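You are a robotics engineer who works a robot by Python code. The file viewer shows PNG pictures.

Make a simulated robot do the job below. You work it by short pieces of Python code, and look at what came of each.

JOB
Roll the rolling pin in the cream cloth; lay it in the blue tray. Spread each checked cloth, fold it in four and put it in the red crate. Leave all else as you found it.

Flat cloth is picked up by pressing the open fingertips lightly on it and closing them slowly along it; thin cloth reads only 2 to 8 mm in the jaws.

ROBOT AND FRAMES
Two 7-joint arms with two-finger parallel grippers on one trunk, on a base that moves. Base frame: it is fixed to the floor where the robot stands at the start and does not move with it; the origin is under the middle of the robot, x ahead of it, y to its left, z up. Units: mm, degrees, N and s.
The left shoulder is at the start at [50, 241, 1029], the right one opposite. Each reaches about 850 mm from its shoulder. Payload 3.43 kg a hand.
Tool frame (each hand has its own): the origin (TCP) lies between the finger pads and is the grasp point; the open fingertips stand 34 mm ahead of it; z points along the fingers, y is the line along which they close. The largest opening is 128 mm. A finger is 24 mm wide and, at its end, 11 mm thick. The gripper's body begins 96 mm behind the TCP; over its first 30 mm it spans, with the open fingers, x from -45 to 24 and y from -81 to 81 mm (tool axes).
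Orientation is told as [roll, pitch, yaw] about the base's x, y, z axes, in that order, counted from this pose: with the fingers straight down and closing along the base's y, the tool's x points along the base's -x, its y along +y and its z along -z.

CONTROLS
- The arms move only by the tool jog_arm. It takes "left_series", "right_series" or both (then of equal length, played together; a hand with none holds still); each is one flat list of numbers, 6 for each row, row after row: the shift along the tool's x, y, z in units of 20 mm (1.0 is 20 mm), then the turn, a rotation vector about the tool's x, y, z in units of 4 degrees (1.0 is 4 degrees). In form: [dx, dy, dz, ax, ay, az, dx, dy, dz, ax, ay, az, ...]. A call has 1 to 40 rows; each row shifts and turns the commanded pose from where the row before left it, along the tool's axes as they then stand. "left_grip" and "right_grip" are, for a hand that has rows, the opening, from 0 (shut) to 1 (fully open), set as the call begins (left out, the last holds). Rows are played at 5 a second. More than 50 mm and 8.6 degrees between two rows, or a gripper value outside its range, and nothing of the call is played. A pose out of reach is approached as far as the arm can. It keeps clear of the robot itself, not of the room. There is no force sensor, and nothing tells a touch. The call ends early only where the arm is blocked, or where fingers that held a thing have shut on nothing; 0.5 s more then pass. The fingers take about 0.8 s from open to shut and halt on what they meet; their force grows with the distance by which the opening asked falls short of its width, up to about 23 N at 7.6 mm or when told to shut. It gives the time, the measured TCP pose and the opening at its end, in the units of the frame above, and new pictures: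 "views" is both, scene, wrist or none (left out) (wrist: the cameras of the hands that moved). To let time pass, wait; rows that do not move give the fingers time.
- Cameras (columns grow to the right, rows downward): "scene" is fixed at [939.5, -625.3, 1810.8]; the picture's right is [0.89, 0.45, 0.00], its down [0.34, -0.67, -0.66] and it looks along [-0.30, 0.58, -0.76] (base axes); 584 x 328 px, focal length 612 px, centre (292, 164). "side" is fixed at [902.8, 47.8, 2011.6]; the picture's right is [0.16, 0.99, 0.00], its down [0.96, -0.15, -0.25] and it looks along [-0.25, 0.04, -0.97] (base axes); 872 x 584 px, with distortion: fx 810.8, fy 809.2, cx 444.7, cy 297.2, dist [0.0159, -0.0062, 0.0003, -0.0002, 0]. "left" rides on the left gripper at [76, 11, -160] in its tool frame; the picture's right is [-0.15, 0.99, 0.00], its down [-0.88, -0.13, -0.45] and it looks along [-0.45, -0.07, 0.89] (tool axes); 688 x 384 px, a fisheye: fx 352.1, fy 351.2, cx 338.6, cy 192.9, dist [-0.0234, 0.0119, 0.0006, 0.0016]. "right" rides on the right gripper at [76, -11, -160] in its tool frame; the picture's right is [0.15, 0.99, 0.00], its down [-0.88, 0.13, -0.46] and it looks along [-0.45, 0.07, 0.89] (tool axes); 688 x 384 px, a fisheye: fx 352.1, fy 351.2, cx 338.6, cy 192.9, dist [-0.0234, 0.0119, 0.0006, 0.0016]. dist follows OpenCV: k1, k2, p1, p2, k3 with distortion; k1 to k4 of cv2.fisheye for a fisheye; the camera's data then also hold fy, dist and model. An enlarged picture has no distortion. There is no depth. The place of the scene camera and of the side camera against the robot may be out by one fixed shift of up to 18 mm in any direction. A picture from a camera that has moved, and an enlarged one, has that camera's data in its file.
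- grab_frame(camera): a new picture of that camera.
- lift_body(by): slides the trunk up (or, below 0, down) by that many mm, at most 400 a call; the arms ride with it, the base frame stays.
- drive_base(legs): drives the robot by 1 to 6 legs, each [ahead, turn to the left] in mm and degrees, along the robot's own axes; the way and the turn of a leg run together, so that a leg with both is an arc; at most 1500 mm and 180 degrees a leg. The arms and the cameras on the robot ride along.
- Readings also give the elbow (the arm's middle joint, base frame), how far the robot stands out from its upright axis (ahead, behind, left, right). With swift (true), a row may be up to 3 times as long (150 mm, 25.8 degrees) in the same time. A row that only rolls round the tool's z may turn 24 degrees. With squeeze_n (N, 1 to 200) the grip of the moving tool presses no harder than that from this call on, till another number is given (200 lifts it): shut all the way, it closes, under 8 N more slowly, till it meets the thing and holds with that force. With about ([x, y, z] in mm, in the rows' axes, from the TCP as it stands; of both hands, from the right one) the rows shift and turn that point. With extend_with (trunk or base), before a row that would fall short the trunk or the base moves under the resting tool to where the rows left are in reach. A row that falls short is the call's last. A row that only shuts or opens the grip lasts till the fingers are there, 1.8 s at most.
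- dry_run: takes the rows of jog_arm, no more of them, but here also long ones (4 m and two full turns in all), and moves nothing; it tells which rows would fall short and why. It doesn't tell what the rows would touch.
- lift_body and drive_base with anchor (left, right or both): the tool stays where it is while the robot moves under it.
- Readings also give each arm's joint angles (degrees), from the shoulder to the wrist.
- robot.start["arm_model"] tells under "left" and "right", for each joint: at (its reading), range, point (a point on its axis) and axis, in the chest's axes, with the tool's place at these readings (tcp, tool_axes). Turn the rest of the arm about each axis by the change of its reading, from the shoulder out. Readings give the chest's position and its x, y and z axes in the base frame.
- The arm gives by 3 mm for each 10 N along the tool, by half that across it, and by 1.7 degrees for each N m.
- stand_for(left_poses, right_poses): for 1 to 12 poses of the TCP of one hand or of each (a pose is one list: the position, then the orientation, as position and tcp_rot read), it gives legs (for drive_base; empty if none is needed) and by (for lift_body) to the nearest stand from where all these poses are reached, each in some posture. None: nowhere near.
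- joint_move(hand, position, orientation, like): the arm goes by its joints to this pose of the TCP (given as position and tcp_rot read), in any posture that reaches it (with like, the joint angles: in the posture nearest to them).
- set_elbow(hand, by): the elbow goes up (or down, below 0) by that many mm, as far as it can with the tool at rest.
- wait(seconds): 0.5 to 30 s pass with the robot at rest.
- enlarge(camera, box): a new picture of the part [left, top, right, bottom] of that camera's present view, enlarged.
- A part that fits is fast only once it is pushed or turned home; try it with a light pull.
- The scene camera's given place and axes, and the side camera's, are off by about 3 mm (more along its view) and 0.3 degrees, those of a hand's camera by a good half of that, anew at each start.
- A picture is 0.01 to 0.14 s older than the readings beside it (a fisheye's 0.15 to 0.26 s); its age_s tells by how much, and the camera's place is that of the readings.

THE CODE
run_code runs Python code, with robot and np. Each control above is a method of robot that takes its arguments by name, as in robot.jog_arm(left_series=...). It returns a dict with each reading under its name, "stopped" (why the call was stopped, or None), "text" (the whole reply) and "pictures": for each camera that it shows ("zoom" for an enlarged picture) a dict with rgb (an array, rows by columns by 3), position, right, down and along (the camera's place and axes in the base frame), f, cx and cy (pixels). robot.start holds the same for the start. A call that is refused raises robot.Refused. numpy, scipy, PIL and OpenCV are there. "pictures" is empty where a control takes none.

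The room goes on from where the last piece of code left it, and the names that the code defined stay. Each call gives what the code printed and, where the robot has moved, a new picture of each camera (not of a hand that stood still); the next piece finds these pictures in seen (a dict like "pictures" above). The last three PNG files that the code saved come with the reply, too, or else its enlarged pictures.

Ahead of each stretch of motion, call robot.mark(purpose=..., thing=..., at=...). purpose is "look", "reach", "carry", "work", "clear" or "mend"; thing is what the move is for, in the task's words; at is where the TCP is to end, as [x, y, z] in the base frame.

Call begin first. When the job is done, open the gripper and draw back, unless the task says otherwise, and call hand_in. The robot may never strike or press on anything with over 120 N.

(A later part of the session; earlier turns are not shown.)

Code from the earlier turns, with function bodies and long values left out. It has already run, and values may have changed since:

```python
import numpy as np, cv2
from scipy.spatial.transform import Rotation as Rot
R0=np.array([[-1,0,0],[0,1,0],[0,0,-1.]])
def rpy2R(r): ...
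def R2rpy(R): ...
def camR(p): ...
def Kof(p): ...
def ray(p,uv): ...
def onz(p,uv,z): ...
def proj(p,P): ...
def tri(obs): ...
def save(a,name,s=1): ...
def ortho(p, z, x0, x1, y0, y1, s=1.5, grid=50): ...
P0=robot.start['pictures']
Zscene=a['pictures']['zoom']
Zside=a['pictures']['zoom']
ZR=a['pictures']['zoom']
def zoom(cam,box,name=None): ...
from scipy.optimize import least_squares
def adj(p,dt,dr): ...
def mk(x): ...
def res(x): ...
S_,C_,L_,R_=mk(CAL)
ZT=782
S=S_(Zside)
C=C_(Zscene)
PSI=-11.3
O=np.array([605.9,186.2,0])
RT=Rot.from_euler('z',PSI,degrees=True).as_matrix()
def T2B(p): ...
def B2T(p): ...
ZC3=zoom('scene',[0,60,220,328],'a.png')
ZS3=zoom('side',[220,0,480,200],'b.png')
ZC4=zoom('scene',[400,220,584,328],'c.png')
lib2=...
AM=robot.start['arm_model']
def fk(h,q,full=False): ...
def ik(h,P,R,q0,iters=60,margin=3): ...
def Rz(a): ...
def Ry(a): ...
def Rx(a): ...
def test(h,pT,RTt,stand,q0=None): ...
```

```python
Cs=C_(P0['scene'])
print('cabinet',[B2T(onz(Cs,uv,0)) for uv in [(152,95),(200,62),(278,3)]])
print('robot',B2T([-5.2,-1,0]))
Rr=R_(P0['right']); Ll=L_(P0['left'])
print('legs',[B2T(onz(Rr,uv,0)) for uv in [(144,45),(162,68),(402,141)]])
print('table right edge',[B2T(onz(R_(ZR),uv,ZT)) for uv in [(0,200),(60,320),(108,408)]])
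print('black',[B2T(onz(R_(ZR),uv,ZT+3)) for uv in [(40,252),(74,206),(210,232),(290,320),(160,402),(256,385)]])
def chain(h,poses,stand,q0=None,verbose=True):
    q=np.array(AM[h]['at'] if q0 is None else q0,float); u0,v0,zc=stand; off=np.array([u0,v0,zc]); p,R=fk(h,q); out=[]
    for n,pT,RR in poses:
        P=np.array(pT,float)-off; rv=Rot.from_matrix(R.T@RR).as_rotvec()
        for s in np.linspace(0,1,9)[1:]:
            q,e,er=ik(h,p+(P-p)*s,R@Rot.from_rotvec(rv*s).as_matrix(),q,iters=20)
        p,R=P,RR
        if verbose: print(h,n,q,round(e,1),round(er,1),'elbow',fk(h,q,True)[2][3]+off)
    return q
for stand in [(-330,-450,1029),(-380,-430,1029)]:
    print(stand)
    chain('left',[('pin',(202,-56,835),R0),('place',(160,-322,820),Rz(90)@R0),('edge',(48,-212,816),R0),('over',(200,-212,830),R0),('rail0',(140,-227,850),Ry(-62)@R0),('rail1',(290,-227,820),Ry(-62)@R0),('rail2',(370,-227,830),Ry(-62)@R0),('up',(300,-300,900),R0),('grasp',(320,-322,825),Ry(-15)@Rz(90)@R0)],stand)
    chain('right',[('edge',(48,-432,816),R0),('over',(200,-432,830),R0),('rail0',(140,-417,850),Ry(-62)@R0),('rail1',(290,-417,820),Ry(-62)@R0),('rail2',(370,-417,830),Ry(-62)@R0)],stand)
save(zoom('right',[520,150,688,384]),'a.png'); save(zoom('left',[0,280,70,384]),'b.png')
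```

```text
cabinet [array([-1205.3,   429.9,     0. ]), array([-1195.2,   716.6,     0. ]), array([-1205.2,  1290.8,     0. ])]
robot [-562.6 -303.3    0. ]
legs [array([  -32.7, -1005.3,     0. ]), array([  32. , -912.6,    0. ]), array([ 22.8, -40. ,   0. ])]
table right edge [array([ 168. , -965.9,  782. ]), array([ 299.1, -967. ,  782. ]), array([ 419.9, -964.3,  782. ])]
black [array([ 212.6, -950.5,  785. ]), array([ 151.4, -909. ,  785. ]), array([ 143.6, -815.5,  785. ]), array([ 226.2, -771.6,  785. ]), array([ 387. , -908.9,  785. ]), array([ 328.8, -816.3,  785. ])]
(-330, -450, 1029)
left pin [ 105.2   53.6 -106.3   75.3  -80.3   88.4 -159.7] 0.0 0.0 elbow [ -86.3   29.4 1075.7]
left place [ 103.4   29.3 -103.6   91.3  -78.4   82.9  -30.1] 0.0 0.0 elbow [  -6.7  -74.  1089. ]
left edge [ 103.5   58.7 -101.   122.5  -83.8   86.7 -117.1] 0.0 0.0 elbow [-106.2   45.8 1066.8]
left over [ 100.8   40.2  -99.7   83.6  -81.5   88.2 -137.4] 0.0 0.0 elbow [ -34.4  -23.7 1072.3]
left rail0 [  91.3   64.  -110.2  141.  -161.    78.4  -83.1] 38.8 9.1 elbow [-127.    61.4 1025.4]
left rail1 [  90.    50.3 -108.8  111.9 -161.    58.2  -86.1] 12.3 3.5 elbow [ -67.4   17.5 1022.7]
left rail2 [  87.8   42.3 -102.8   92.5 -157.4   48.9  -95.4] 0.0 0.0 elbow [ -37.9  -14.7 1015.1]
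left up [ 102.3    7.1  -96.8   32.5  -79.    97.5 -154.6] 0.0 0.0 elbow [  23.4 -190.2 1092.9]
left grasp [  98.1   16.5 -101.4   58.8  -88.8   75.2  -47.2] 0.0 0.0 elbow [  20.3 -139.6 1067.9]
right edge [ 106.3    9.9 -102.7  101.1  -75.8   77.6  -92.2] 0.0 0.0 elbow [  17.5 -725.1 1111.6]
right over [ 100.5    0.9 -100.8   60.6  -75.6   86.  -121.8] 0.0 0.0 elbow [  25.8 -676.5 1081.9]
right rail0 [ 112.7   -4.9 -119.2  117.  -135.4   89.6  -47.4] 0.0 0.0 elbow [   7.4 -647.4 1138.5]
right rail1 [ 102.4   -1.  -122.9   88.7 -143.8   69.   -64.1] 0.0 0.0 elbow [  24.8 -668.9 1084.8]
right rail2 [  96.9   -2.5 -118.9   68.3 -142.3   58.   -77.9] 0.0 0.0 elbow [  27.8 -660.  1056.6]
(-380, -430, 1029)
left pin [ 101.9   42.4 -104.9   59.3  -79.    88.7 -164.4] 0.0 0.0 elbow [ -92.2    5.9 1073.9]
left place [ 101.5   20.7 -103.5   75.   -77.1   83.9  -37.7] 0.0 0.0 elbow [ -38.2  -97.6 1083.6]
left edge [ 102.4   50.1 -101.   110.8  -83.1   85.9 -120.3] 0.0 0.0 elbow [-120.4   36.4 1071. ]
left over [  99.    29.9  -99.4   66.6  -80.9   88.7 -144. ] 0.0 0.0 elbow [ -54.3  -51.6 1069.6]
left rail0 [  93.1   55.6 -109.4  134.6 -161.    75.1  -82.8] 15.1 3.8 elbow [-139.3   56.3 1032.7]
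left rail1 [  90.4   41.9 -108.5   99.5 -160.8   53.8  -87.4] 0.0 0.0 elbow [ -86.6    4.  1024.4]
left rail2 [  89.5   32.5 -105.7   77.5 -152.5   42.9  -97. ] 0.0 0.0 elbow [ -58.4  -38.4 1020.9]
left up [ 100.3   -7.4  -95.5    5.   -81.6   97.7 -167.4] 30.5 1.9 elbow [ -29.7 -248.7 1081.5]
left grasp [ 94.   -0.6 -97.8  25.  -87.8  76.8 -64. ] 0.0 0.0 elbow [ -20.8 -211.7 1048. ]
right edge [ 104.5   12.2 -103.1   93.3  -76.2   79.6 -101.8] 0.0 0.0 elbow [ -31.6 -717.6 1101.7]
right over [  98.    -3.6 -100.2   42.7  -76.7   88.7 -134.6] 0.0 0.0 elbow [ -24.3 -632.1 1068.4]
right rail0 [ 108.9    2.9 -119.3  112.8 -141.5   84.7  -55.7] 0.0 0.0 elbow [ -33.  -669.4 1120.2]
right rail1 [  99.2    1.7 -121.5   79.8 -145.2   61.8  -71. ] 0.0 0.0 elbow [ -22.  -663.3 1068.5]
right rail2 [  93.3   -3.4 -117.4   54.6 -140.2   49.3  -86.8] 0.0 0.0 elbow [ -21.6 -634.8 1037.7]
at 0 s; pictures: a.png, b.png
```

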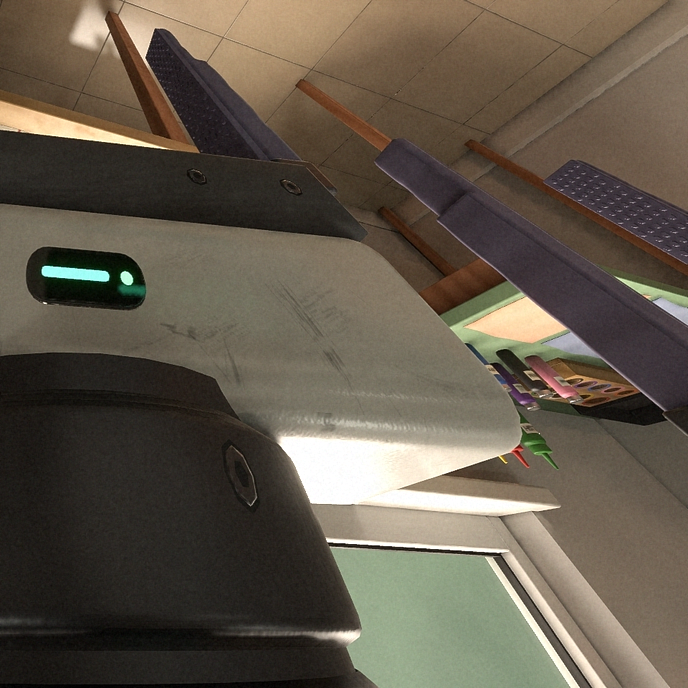

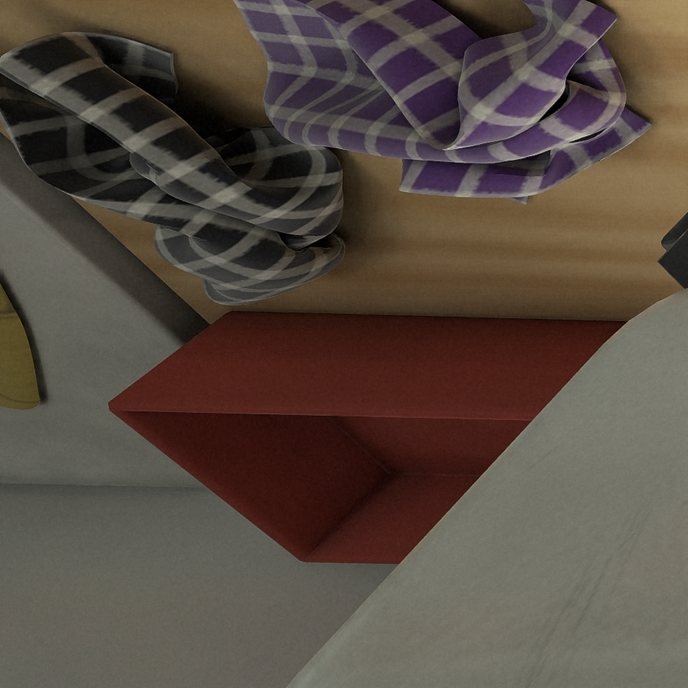

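```python
for stand in [(-350,-450,930),(-350,-450,1130),(-380,-450,960),(-420,-450,1029)]:
    print(stand)
    q=chain('left',[('edge',(48,-212,816),R0)],stand,verbose=False)
    chain('left',[('over',(200,-212,830),R0),('rail0',(140,-227,850),Ry(-62)@R0),('rail1',(290,-227,820),Ry(-62)@R0)],stand,q)
    chain('left',[('rail0 yawed',(140,-227,850),Rz(-20)@Ry(-62)@R0),('rail0 yawed+',(140,-227,850),Rz(15)@Ry(-62)@R0),('rail0 45',(140,-227,850),Ry(-45)@R0)],stand,q)
    q=chain('right',[('edge',(48,-432,816),R0)],stand,verbose=False)
    chain('right',[('over',(200,-432,830),R0),('rail0',(140,-417,850),Ry(-62)@R0),('rail1',(290,-417,820),Ry(-62)@R0)],stand,q)
```

```text
(-350, -450, 930)
left over [ 113.3   34.  -104.1   71.6  -71.6   95.4 -143.9] 0.0 0.0 elbow [ -52.   -51.7 1031.4]
left rail0 [ 111.1   63.8 -104.5  141.  -143.    76.6  -92.1] 10.6 1.5 elbow [-154.2   60.6  980.9]
left rail1 [  99.4   50.5 -101.5  110.2 -146.8   59.7  -99.9] 0.0 0.0 elbow [-90.1  18.  960.7]
left rail0 yawed [ 106.    79.4  -99.4  138.9 -131.9   48.3 -121.8] 0.0 0.0 elbow [-225.6   92.1  948. ]
left rail0 yawed+ [ 106.8   50.2  -99.9  139.  -141.1   98.   -78.8] 0.0 0.0 elbow [-94.6  16.6 988.5]
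left rail0 45 [ 113.9   60.1  -97.   131.5 -115.    78.6 -105.4] 0.0 0.0 elbow [-142.2   50.   997.3]
right over [ 110.1   -5.1 -101.7   44.7  -66.5   95.  -131.2] 0.0 0.0 elbow [ -10.3 -644.1 1031.7]
right rail0 [ 127.1    0.7 -112.6  115.3 -122.5   82.   -58. ] 0.0 0.0 elbow [ -47.9 -676.6 1111. ]
right rail1 [ 111.7    1.9 -116.1   87.1 -132.9   67.2  -76. ] 0.0 0.0 elbow [  -8.3 -683.7 1036.6]
(-350, -450, 1130)
left over [  88.7   36.7 -100.    76.4  -88.5   79.4 -140.4] 0.0 0.0 elbow [ -39.9  -39.2 1120.8]
left rail0 [  81.6   56.7 -120.1  135.8 -161.    76.9  -72.6] 100.7 25.1 elbow [-119.    40.8 1093.2]
left rail1 [  99.9   29.6 -144.    99.3 -161.    52.6  -46.6] 48.5 16.1 elbow [ -26.   -66.  1161.5]
left rail0 yawed [  18.2   67.8  -47.8  129.5 -161.    39.1 -117.3] 39.6 15.3 elbow [-246.3   72.4 1009.7]
left rail0 yawed+ [  -6.1    9.6  -19.2  141.  -161.    79.7 -148.9] 182.4 46.3 elbow [-314.1 -163.8  823. ]
left rail0 45 [  88.2   57.3 -113.3  129.6 -155.2   66.9  -86.8] 0.0 0.0 elbow [-117.4   42.  1116.3]
right over [  87.5   -2.3  -99.9   51.5  -85.8   80.7 -126.3] 0.0 0.0 elbow [   8.5 -659.  1112.9]
right rail0 [  94.3   -5.5 -126.5  106.6 -151.4   89.9  -47.7] 0.0 0.0 elbow [   7.  -645.3 1141.2]
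right rail1 [  88.3   -5.1 -128.2   74.3 -153.6   63.6  -60.2] 0.0 0.0 elbow [   6.8 -647.7 1108.4]
(-380, -450, 960)
left over [ 107.9   30.1 -102.8   63.2  -74.6   93.7 -148.1] 0.0 0.0 elbow [ -64.1  -70.3 1041.1]
left rail0 [ 103.9   61.5 -105.   136.7 -150.1   72.9  -91.5] 0.0 0.0 elbow [-168.9   54.4  994.6]
left rail1 [  94.7   47.1 -101.5  102.5 -150.3   55.2  -99.5] 0.0 0.0 elbow [-105.     4.7  974.5]
left rail0 yawed [  99.1   75.5  -99.8  133.2 -139.5   44.1 -119.1] 0.0 0.0 elbow [-233.9   86.3  972. ]
left rail0 yawed+ [  98.9   49.3  -99.4  133.4 -148.7   94.7  -80.8] 0.0 0.0 elbow [-115.2   13.4  990.4]
left rail0 45 [ 107.4   58.2  -97.7  126.8 -121.2   74.9 -106.1] 0.0 0.0 elbow [-157.1   44.  1011.3]
right over [ 104.4  -11.1 -101.1   30.1  -71.    95.4 -139.2] 0.0 0.0 elbow [ -38.1 -612.2 1031.2]
right rail0 [ 119.9    1.2 -114.9  110.9 -129.4   81.2  -59.8] 0.0 0.0 elbow [ -56.7 -679.3 1107.3]
right rail1 [ 106.     0.4 -117.    79.2 -136.4   63.3  -77.9] 0.0 0.0 elbow [ -29.4 -675.6 1036.6]
(-420, -450, 1029)
left over [  97.8   23.6 -100.1   49.2  -80.1   89.5 -155. ] 0.0 0.0 elbow [ -80.2 -103.  1065.2]
left rail0 [  90.7   57.4 -105.3  126.7 -161.    67.   -88.3] 7.7 2.0 elbow [-186.5   41.8 1025.9]
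left rail1 [  85.7   40.9 -101.6   89.2 -158.2   47.4  -96.1] 0.0 0.0 elbow [-123.8  -20.9 1006.6]
left rail0 yawed [  83.6   69.3  -96.7  123.1 -154.4   37.6 -112.9] 0.0 0.0 elbow [-242.8   74.  1012.4]
left rail0 yawed+ [  89.5   46.4 -103.4  123.5 -160.    87.3  -78.7] 0.0 0.0 elbow [-142.1    2.1 1022.2]
left rail0 45 [  98.6   54.4 -102.5  119.1 -132.1   66.7 -103.8] 0.0 0.0 elbow [-175.3   31.9 1053.9]
right over [  95.5  -13.4  -98.8   20.   -78.3   90.6 -145.5] 19.6 1.7 elbow [ -74.1 -600.2 1054.4]
right rail0 [ 106.6    1.  -118.5  102.5 -141.6   79.4  -61.2] 0.0 0.0 elbow [ -69.9 -678.9 1108.4]
right rail1 [  95.2   -3.7 -119.5   64.5 -142.5   55.8  -78.6] 0.0 0.0 elbow [ -62.1 -653.9 1047.4]
at 0 s; pictures: none, as the robot has not moved
```

```python
Za=zoom('side',[400,315,520,395],'a.png'); Zb=zoom('side',[395,470,515,550],'b.png'); Zc=zoom('scene',[315,165,475,280],'c.png')
```

```text
at 0 s; pictures: a.png, b.png, c.png
```

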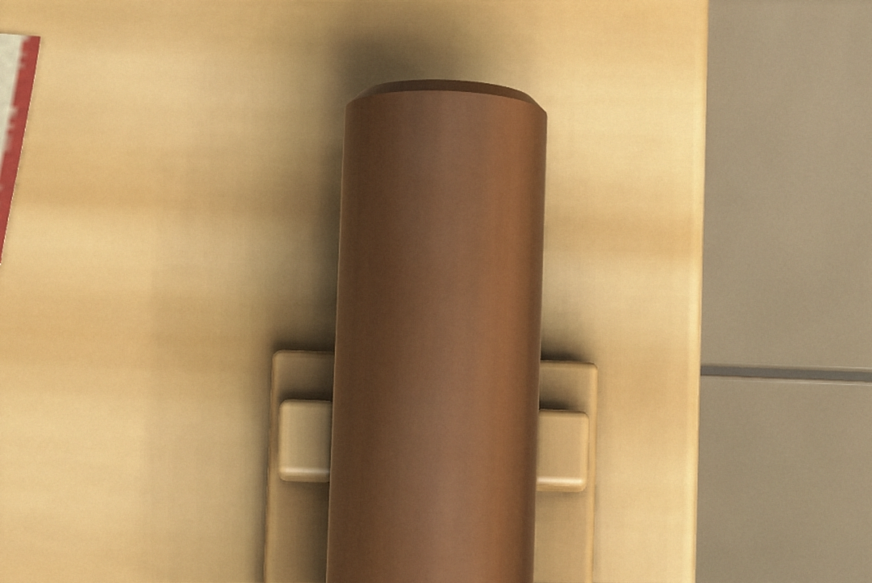

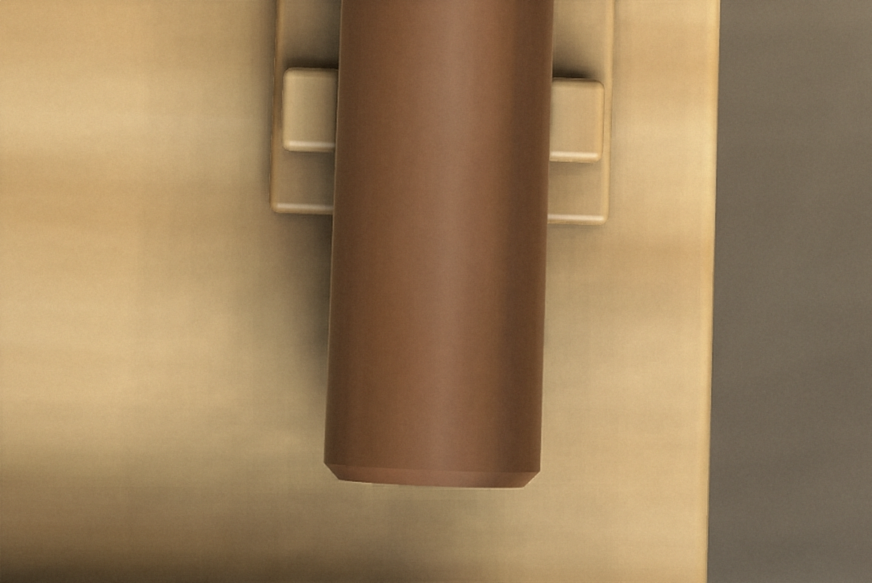

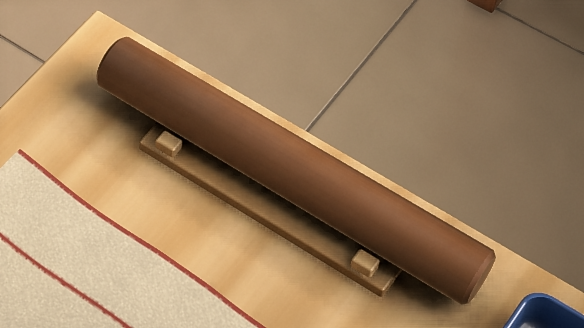

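```python
sil=[(S_(Za),[(345,110),(328,580),(547,120),(534,580)]),(S_(Zb),[(341,5),(324,460),(553,5),(541,468)]),(C_(Zc),[(130,38),(493,249),(99,84),(463,303)])]
def fpin(x):
    A=T2B([50,x[0],x[2]]);B=T2B([350,x[1],x[2]]); a=(B-A)/np.linalg.norm(B-A); r=[]
    for p,uvs in sil:
        for d in ray(p,uvs):
            n=np.cross(a,d); r.append(abs((np.array(p['position'])-A)@n)/np.linalg.norm(n)-x[3])
    return r
o=least_squares(fpin,[-56,-56,820,20]); print(o.x,o.fun)
zc=o.x[2]
print(B2T(onz(S_(Za),[(345,105),(547,115)],zc)),B2T(onz(S_(Zb),[(324,463),(541,472)],zc)))
print('stand',tri([(S_(Zb),(271,212)),(C_(Zc),(382,288))]))
lib3=r'''
CMD={}; LAST={}
def meas(h,r=None):
    r=r or LAST['r']
    return B2T(r[h+'_position']), RT.T@rpy2R(r[h+'_tcp_rot'])
def sync(r,hands=('left','right')):
    LAST['r']=r
    for h in hands: CMD[h]=meas(h,r)
def ori(yaw=0,pitch=0,roll=0):
    # table frame; pitch>0: fingers point forward (+u); roll>0: fingers point left (+v); yaw: about the tool's own axis first
    return Rx(roll)@Ry(-pitch)@Rz(yaw)@R0
def slerp(Ra,Rb,s): return Ra@Rot.from_rotvec(Rot.from_matrix(Ra.T@Rb).as_rotvec()*s).as_matrix()
def ang(Ra,Rb): return np.degrees(np.linalg.norm(Rot.from_matrix(Ra.T@Rb).as_rotvec()))
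def rows(start,poses):
    p,R=start; out=[]
    for P,Q in poses:
        P=np.array(P,float)
        out+=list(R.T@(P-p)/20)+list(np.degrees(Rot.from_matrix(R.T@Q).as_rotvec())/4); p,R=P,Q
    return [float(v) for v in out]
def line(a,b,n,ease=True):
    out=[]
    for i in range(1,n+1):
        s=i/n
        if ease: s=0.5*s+0.5*(3*s*s-2*s**3)
        out.append((np.array(a[0],float)+(np.array(b[0],float)-a[0])*s,slerp(a[1],b[1],s)))
    return out
def curve(ways,n=None,step=32,astep=6.5,ease=True):
    # smooth curve through the way poses (first = start)
    from scipy.interpolate import PchipInterpolator
    P=np.array([w[0] for w in ways],float); Rs=[w[1] for w in ways]
    d=np.array([max(np.linalg.norm(P[i+1]-P[i])/step,ang(Rs[i],Rs[i+1])/astep,1e-3) for i in range(len(P)-1)])
    t=np.r_[0,np.cumsum(d)]; f=PchipInterpolator(t,P)
    if n is None: n=max(1,int(np.ceil(t[-1]*1.02)))
    out=[]
    for i in range(1,n+1):
        s=i/n
        if ease: s=0.6*s+0.4*(3*s*s-2*s**3)
        tt=s*t[-1]; k=min(np.searchsorted(t,tt,side='right')-1,len(d)-1)
        out.append((f(tt),slerp(Rs[k],Rs[k+1],(tt-t[k])/d[k])))
    return out
def hold(h,n=1): return [CMD[h]]*n
def pad(L,Rr):
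    n=max(len(L),len(Rr)); return L+[L[-1]]*(n-len(L)),Rr+[Rr[-1]]*(n-len(Rr))
def curve2(wl,wr,**k):
    n=k.pop('n',None) or max(len(curve(wl,**k)),len(curve(wr,**k)))
    return curve(wl,n=n,**k),curve(wr,n=n,**k)
def report(r,hands=('left','right')):
    for h in hands:
        p,R=meas(h,r)
        print(h,'T',p,'err',p-CMD[h][0],'aerr %.1f'%ang(R,CMD[h][1]),'w',r[h+'_gripper_width'],'q',np.round(r[h+'_joint angles']).astype(int).tolist())
    print('t',r['time'],'stopped',r['stopped'],'chest',B2T(r['chest position']))
def go(L=None,R=None,lg=None,rg=None,views='none',quiet=False,**k):
    a={}
    if L is not None and R is not None: L,R=pad(L,R)
    if L is not None:
        a['left_series']=rows(CMD['left'],L)
        if lg is not None: a['left_grip']=lg/128
    if R is not None:
        a['right_series']=rows(CMD['right'],R)
        if rg is not None: a['right_grip']=rg/128
    if views!='none': a['views']=views
    r=robot.jog_arm(**a,**k); LAST['r']=r
    hs=[]
    if L is not None: CMD['left']=(np.array(L[-1][0],float),L[-1][1]); hs.append('left')
    if R is not None: CMD['right']=(np.array(R[-1][0],float),R[-1][1]); hs.append('right')
    if not quiet or r['stopped']: report(r,hs)
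    if r['stopped']:
        print(r['text']); sync(r,hs); raise RuntimeError('stopped: '+str(r['stopped']))
    return r
def dry(L=None,R=None):
    a={}
    if L is not None and R is not None: L,R=pad(L,R)
    if L is not None: a['left_series']=rows(CMD['left'],L)
    if R is not None: a['right_series']=rows(CMD['right'],R)
    r=robot.dry_run(**a); print(r['text']); return r
def mark(purpose,thing,pT): robot.mark(purpose=purpose,thing=thing,at=[round(float(v),1) for v in T2B(pT)])
def toT(p):
    q=dict(p); q['position']=B2T(p['position'])
    for k in ('right','down','along'): q[k]=RT.T@np.array(p[k])
    return q
def cam(name,box=None):
    p=robot.enlarge(camera=name,box=box)['pictures']['zoom'] if box else list(robot.grab_frame(camera=name)['pictures'].values())[0]
    if name=='side': p=S_(p)
    if name=='scene': p=C_(p)
    return toT(p)
'''
open('lib3.py','w').write(lib3); exec(lib3)
sync(robot.start)
def simlegs(legs,st):
    x,y,h=st
    for a,t in legs:
        for i in range(50):
            h+=t/100; x+=a/50*np.cos(np.radians(h)); y+=a/50*np.sin(np.radians(h)); h+=t/100
    return np.array([x,y,h])
f=lambda x:(simlegs([[40,-(11+x[0])],[x[1],0],[70,x[0]]],(-562.6,-303.3,11.0))-[-360,-420,0])[:2]
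o=least_squares(f,[40,120]); print(o.x,o.fun)
LEGS=[[40,-(11+o.x[0])],[o.x[1],0],[70,o.x[0]]]
```

```text
[-55.7 -55.7 814.5  20.6] [ 0.2  0.   0.2  0.3  0.4  0.3  0.1  0.4 -0.7 -0.3 -0.5 -0.4]
[[ 53.2 -76.6 814.5]
 [ 53.7 -35.  814.5]] [[346.5 -76.6 814.5]
 [346.6 -34.7 814.5]]
stand (array([881.6,  40. , 794.4]), [0.9, 0.9])
[ 39.8 130.9] [0. 0.]
at 0 s; pictures: none, as the robot has not moved
```

```python
mark('reach','rolling pin',(200,-55.7,834))
r=robot.drive_base(legs=[[float(a),float(b)] for a,b in LEGS]); print(r['text'])
sync(r); report(r)
```

```text
time: 5.5
left_position: [601.8, -35.0, 1002.4]
left_tcp_rot: [0.0, -0.1, -10.7]
left_gripper_width: 128.0
left_joint angles: [131.5, 43.4, -103.3, 104.1, -57.5, 98.4, -120.4]
left_elbow: [486.0, 237.0, 1184.0]
right_position: [502.8, -332.8, 968.9]
right_tcp_rot: [0.0, 0.0, -10.7]
right_gripper_width: 128.0
right_joint angles: [119.2, 35.5, -89.0, 112.5, -61.0, 97.1, -100.9]
right_elbow: [377.0, -602.0, 1158.0]
trunk travel left (down, up): [-201.0, 200.0]
robot x, y, heading: [172.8, -151.7, -10.7]
stands out: [440.0, 280.0, 510.0, 460.0]
chest position: [176.7, -152.2, 1029.4]
chest axes: [[0.9827, -0.1853, 0.0], [0.1853, 0.9827, 0.0002], [-0.0001, -0.0002, 1.0]]
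left T [  39.3 -217.7 1002.4] err [0. 0. 0.] aerr 0.0 w 128.0 q [132, 43, -103, 104, -58, 98, -120]
right T [   0.6 -529.1  968.9] err [0. 0. 0.] aerr 0.0 w 128.0 q [119, 36, -89, 112, -61, 97, -101]
t 5.5 stopped None chest [-354.6 -415.9 1029.4]
at 6 s; pictures: scene, right, left, side
```

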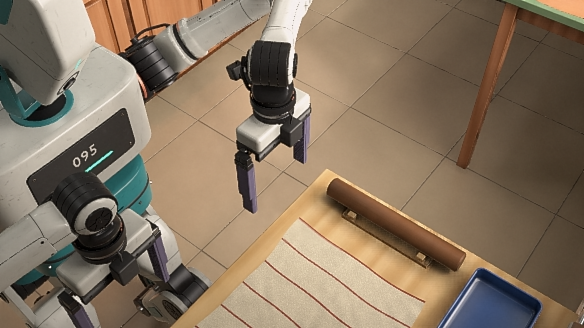

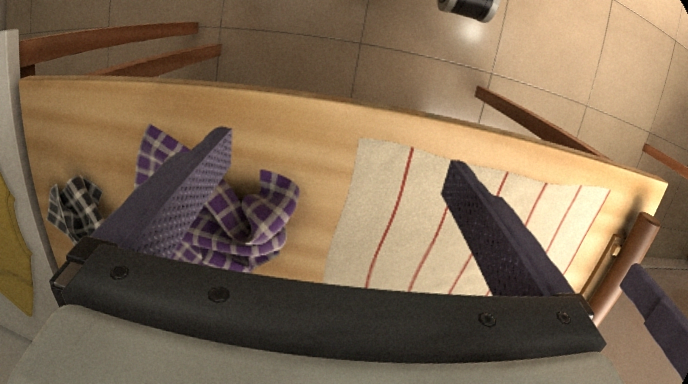

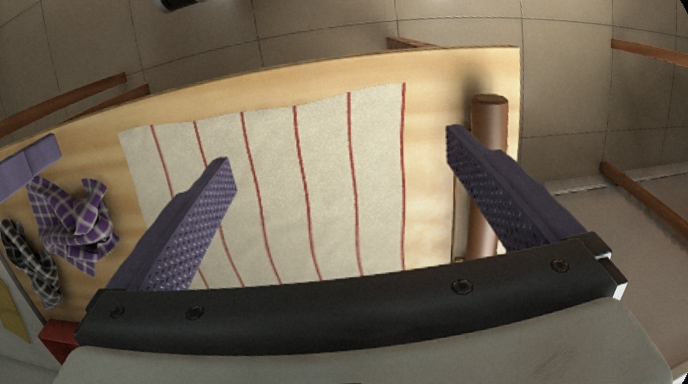

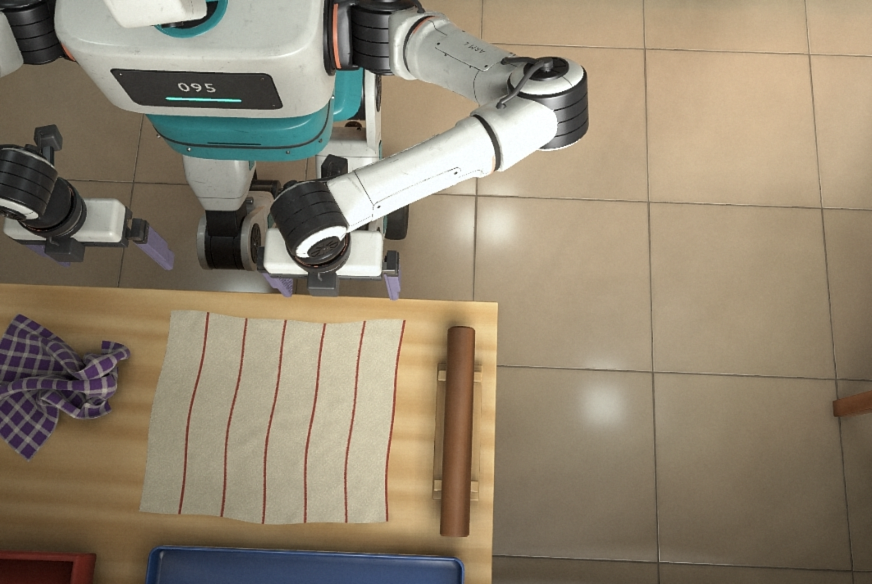

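```python
L1=cam('left');R1=cam('right');S1=cam('side')
La=cam('left',[100,60,260,200]);Lb=cam('left',[330,30,540,150]);Ra=cam('right',[340,110,440,200]);Rb=cam('right',[520,150,688,260])
for z in (782,):
    a=np.vstack([ortho(p,z,-20,120,-560,30,s=2.0) for p in (L1,R1,S1)])
save(a,'a.png')
save(np.hstack([La['rgb'],Lb['rgb']]),'b.png');save(np.hstack([Ra['rgb'],Rb['rgb']]),'c.png')
```

```text
at 6 s; pictures: a.png, b.png, c.png
```

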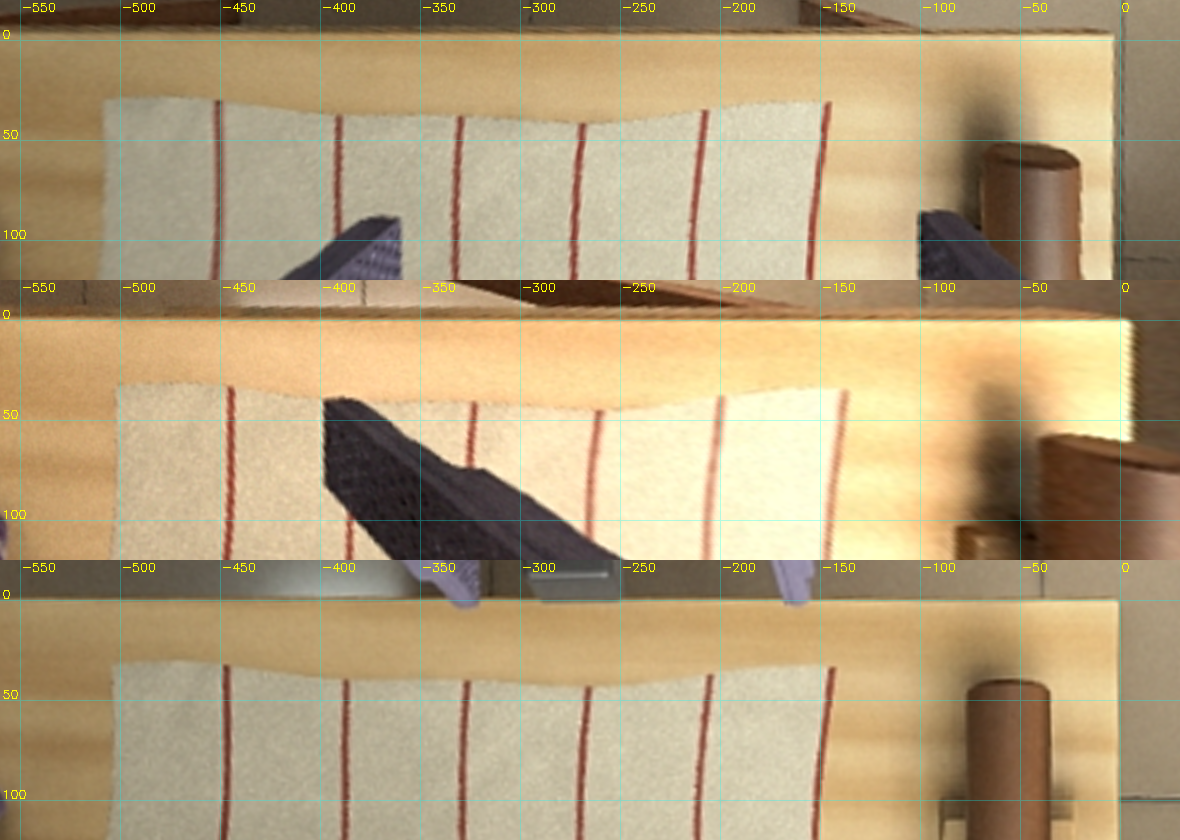

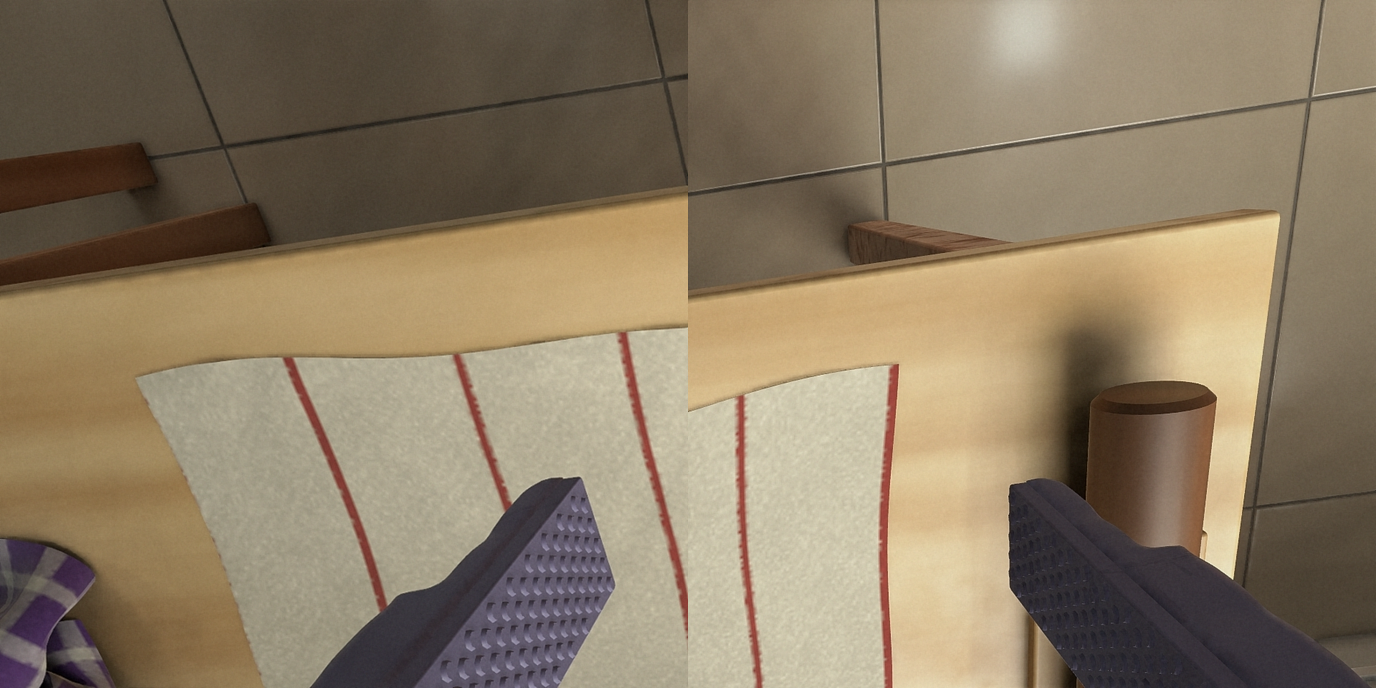

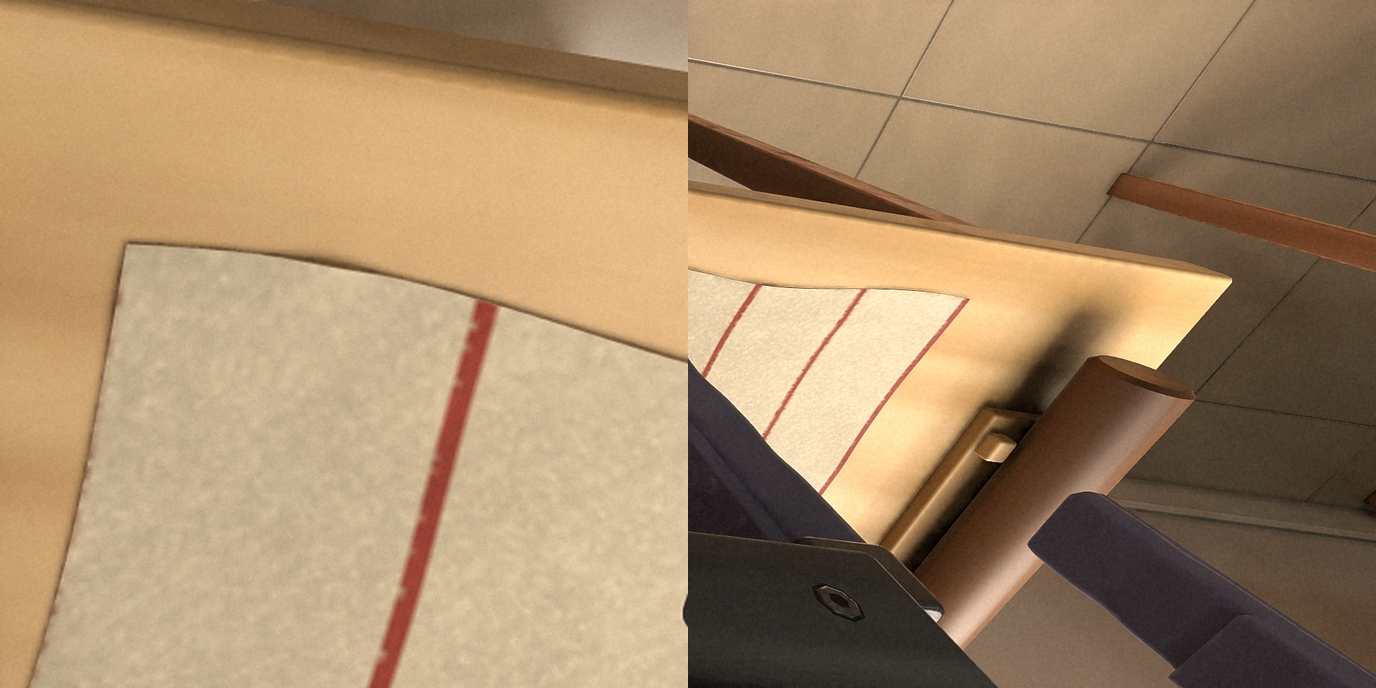

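```python
for stand in [(-354.6,-415.9,960),(-354.6,-415.9,975)]:
    chain('left',[('pin',(200,-55.7,838),R0),('up',(190,-100,900),ori(20)),('place',(160,-325,828),ori(90)),('edge',(48,-212,820),R0),('over',(200,-212,830),R0),('rail0',(140,-227,852),ori(0,62)),('rail1',(290,-227,822),ori(0,62))],stand)
print('cloth c01',tri([(Lb,(899-688,364)),(Rb,(969-688,298))]))
print('cloth c00',tri([(La,(135,378)),(Ra,(126,242))]))
print('table c',tri([(Lb,(1280-688,213)),(Rb,(1232-688,279))]))
print('floor',tri([(Lb,(1311-688,98)),(Rb,(1153-688,142))]))
print('floor',tri([(Lb,(884-688,163)),(Rb,(901-688,96))]))
pl,Rl=CMD['left']
for im,uv,X in [(Lb,(321,484),(12,64,34)),(Lb,(321,592),(-12,64,34)),(La,(582,478),(12,-64,34)),(La,(614,585),(-12,-64,34))]:
    d=Rl.T@ray(im,uv)[0]; o_=Rl.T@(im['position']-pl); print(X,o_+d*(34-o_[2])/d[2])
```

```text
left pin [ 111.8   44.9 -106.4   67.   -75.7   95.3 -159.5] 0.0 0.0 elbow [ -86.2   30.6 1041.2]
left up [ 118.4   40.2 -106.1   67.2  -71.3  100.8 -134.2] 0.0 0.0 elbow [ -82.6   10.5 1073.5]
left place [ 114.4   19.  -108.3   78.   -65.4   85.7  -35.6] 0.0 0.0 elbow [ -29.4  -91.9 1078. ]
left edge [ 114.4   49.1 -101.1  113.7  -72.5   90.7 -116.9] 0.0 0.0 elbow [-104.8   46.8 1046.3]
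left over [ 108.9   30.6 -102.3   72.   -73.8   92.8 -139.9] 0.0 0.0 elbow [ -41.4  -33.9 1045.8]
left rail0 [ 107.4   54.3 -107.7  140.9 -149.2   80.8  -83.6] 0.0 0.0 elbow [-115.3   65.7 1013.1]
left rail1 [  98.3   44.  -105.4  108.1 -151.2   61.1  -92.7] 0.0 0.0 elbow [-69.9  26.6 988.9]
left pin [ 110.2   45.6 -106.2   68.1  -76.4   93.8 -159. ] 0.0 0.0 elbow [ -86.2   33.2 1049.4]
left up [ 116.6   41.2 -105.3   69.   -72.5   99.5 -133.4] 0.0 0.0 elbow [ -82.2   14.9 1080.2]
left place [ 112.3   19.4 -107.7   79.   -67.4   84.9  -34.8] 0.0 0.0 elbow [ -26.   -89.5 1082.8]
left edge [ 112.2   49.5 -101.1  114.5  -74.6   89.5 -116.4] 0.0 0.0 elbow [-102.8   48.1 1053. ]
left over [ 107.1   31.1 -101.7   73.   -75.3   91.7 -139.3] 0.0 0.0 elbow [ -40.   -31.4 1052. ]
left rail0 [ 104.3   54.2 -108.2  140.9 -152.8   81.   -82.8] 0.0 0.0 elbow [-112.3   65.4 1017.5]
left rail1 [  96.3   43.8 -105.7  107.8 -153.6   60.8  -91.3] 0.0 0.0 elbow [-68.4  25.9 995.7]
cloth c01 (array([  31.3, -145.1,  790.2]), [0.8, 0.8])
cloth c00 (array([  30.2, -502.7,  789.3]), [0.7, 0.7])
table c (array([ -2.3,  -7.3, 789.9]), [0.8, 0.8])
floor (array([-47.9,  79.6, 644.6]), [9.7, 9.7])
floor (array([ -48.9, -124.1,  652.2]), [10.2, 10.2])
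(12, 64, 34) [12.8 64.6 34. ]
(-12, 64, 34) [-12.1  64.5  34. ]
(12, -64, 34) [ 12.3 -67.   34. ]
(-12, -64, 34) [-11.  -67.3  34. ]
at 6 s; pictures: none, as the robot has not moved
```

```python
mark('reach','rolling pin',(200,-56,839))
r=robot.lift_body(by=-65); sync(r); report(r)
w=[CMD['left'],((150,-100,925),ori(0)),((200,-56,890),ori(0))]
Lp=curve(w)
dry(L=Lp+[((200,-56,839),ori(0))])
r=go(L=Lp,lg=72)
L2=cam('left')
save(ortho(L2,819,80,300,-170,60,s=3,grid=20),'a.png')
```

```text
left T [  39.3 -217.6  938. ] err [0. 0. 0.] aerr 0.0 w 128.0 q [131, 44, -103, 104, -58, 98, -120]
right T [   0.8 -528.9  904.5] err [0. 0. 0.] aerr 0.0 w 128.0 q [119, 36, -89, 113, -61, 97, -101]
t 6.9 stopped None chest [-354.5 -415.8  965.6]
every row is in reach
left T [200.8 -55.5 888.8] err [ 0.8  0.5 -1.2] aerr 0.3 w 71.6 q [117, 41, -109, 61, -72, 99, -163]
t 8.9 stopped None chest [-354.6 -415.9  965.1]
at 9 s; pictures: scene, right, left, side, a.png
```

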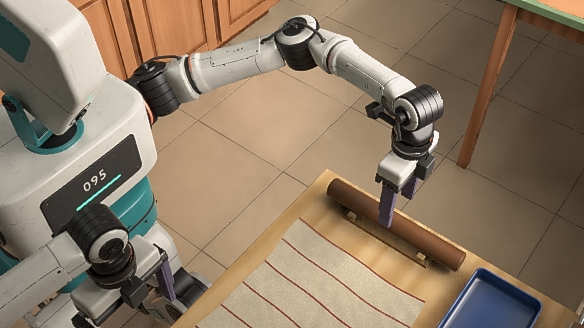

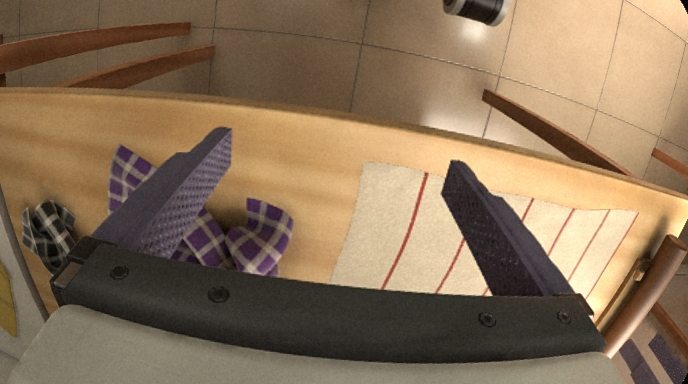

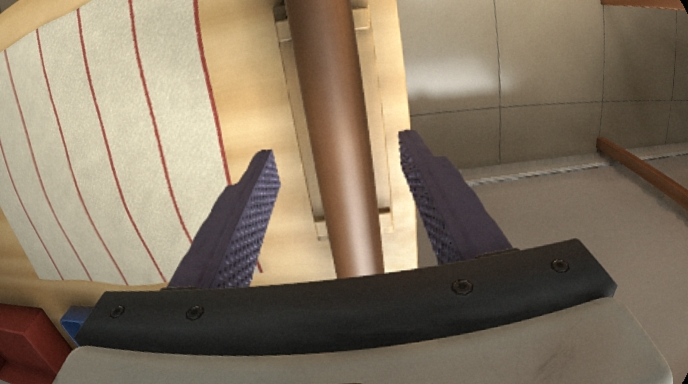

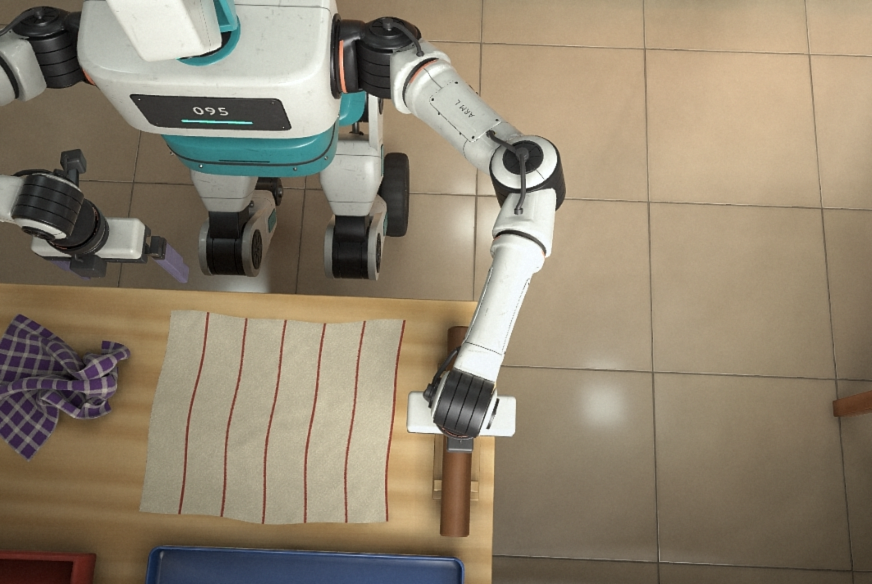

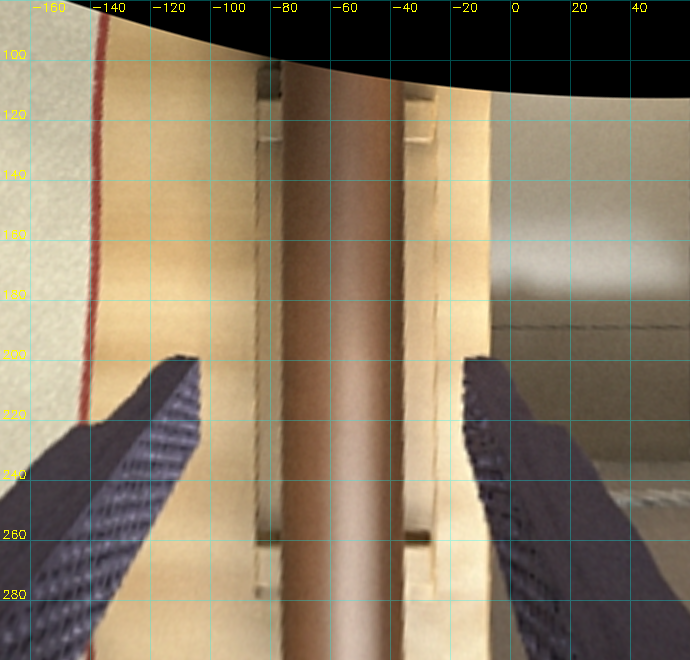

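```python
def stripes(p,z,u,v0=-520,v1=-130):
    im=ortho(p,z,u-4,u+4,v0,v1,s=4,grid=0).astype(float).mean(0)
    red=(im[:,0]-im[:,1])/(im[:,0]+1)-0.9*np.abs(im[:,1]-im[:,2])/(im[:,0]+1)
    from scipy.signal import find_peaks
    pk,_=find_peaks(cv2.GaussianBlur(red[None],(0,0),4)[0],prominence=0.06)
    return v0+pk/4
for u in (150,280):
    print('side',stripes(S1,784,u))
    for z in (781,784,787): print(z,stripes(L2,z,u))
r=go(L=line(CMD['left'],((200,-55.5,839),ori(0)),3))
r=go(L=hold('left'),lg=0,squeeze_n=200)
```

```text
side [-452.  -390.  -330.  -270.5 -211.8 -152.8]
781 [-456.  -393.5 -332.8 -273.  -213.  -153.8]
784 [-451.2 -389.8 -329.5 -270.5 -211.  -152.5]
787 [-446.8 -385.8 -326.2 -268.  -209.2 -151.2]
side [-453.  -393.8 -335.5 -276.5 -217.8 -158.2]
781 [-457.2 -397.8 -338.8 -279.  -219.8 -203.5 -134.5]
784 [-452.5 -393.8 -335.2 -276.2 -217.5 -203.5 -134.5]
787 [-448.  -389.5 -331.8 -273.2 -215.5 -203.2 -134.2]
left T [200.1 -55.3 838.2] err [ 0.1  0.2 -0.8] aerr 0.2 w 71.6 q [112, 44, -109, 66, -74, 94, -160]
t 9.9 stopped None chest [-354.5 -415.9  965.1]
left T [200.1 -55.2 838.4] err [ 0.1  0.3 -0.6] aerr 0.1 w 41.6 q [112, 44, -109, 66, -74, 94, -160]
t 10.8 stopped None chest [-354.5 -415.8  965.1]
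at 11 s; pictures: scene, left, side
```

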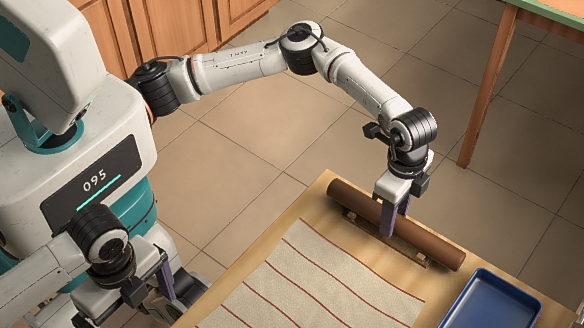

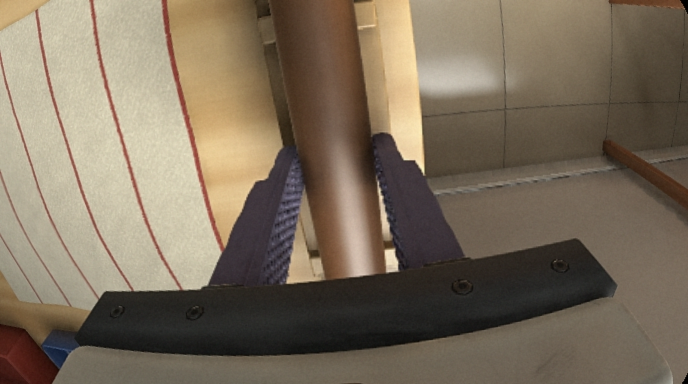

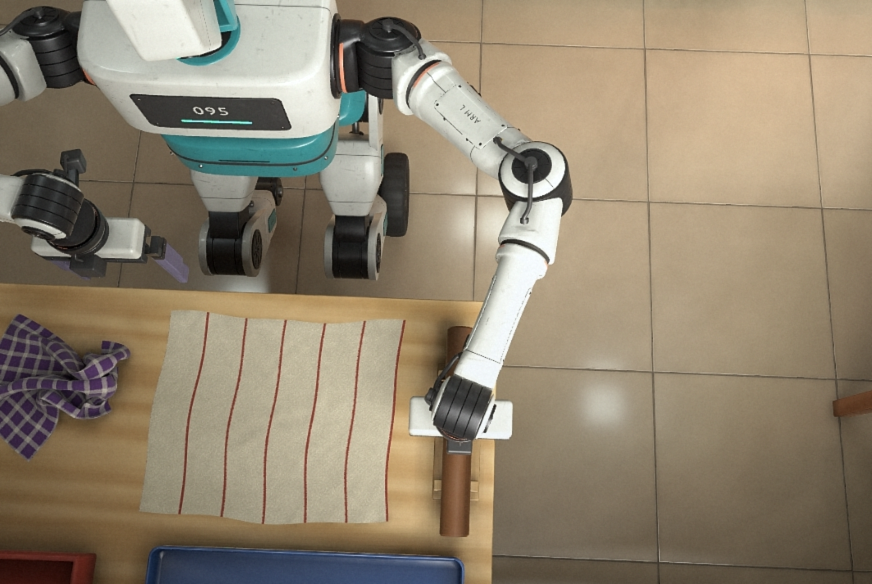

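```python
mark('carry','rolling pin',(160,-328,828))
w=[CMD['left'],((200,-57,868),ori(0)),((190,-140,885),ori(30)),((166,-300,868),ori(82)),((160,-328,838),ori(90))]
Lp=curve(w); print(len(Lp)); dry(L=Lp)
r=go(L=Lp)
S2=cam('side'); save(ortho(S2,805,0,400,-560,-80,s=2),'a.png')
```

```text
16
every row is in reach
left T [ 160.4 -328.5  837.3] err [ 0.4 -0.5 -0.7] aerr 0.2 w 41.6 q [119, 16, -115, 76, -59, 82, -38]
t 14.5 stopped None chest [-354.3 -415.8  964.1]
at 14 s; pictures: scene, left, side, a.png
```

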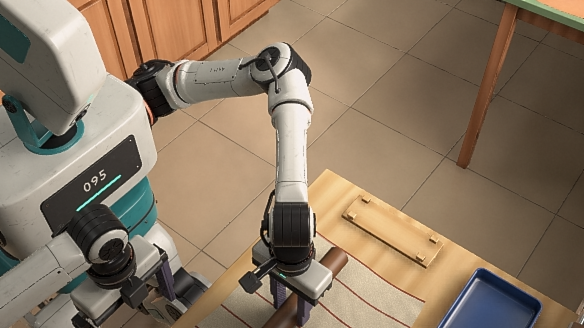

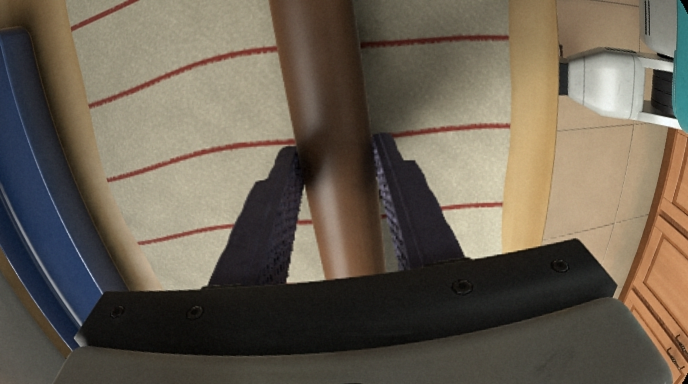

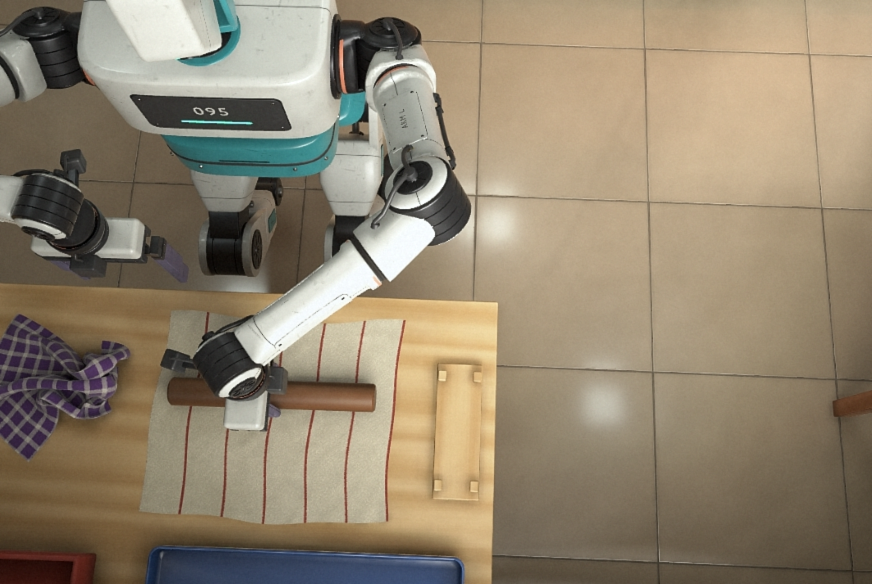

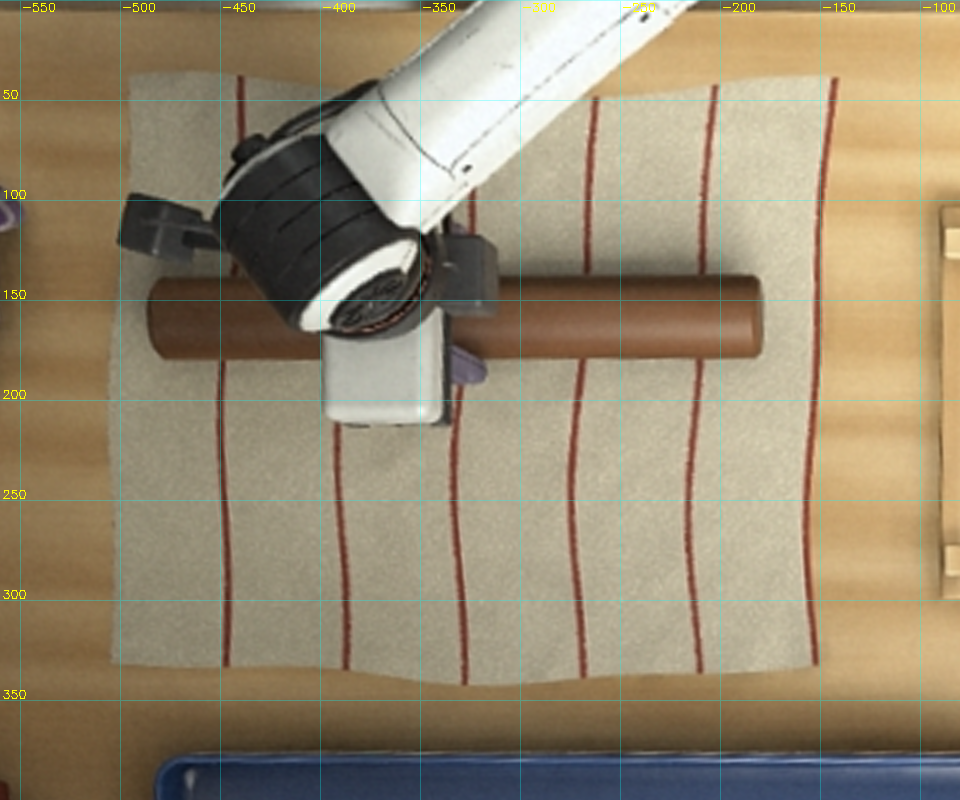

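```python
r=go(L=line(CMD['left'],((160,-327,827),ori(90)),3))
```

```text
left T [ 160.4 -327.1  828.6] err [ 0.4 -0.1  1.6] aerr 0.1 w 41.6 q [118, 16, -115, 77, -60, 81, -38]
t 15.4 stopped None chest [-354.7 -415.9  964.2]
at 15 s; pictures: scene, left, side
```

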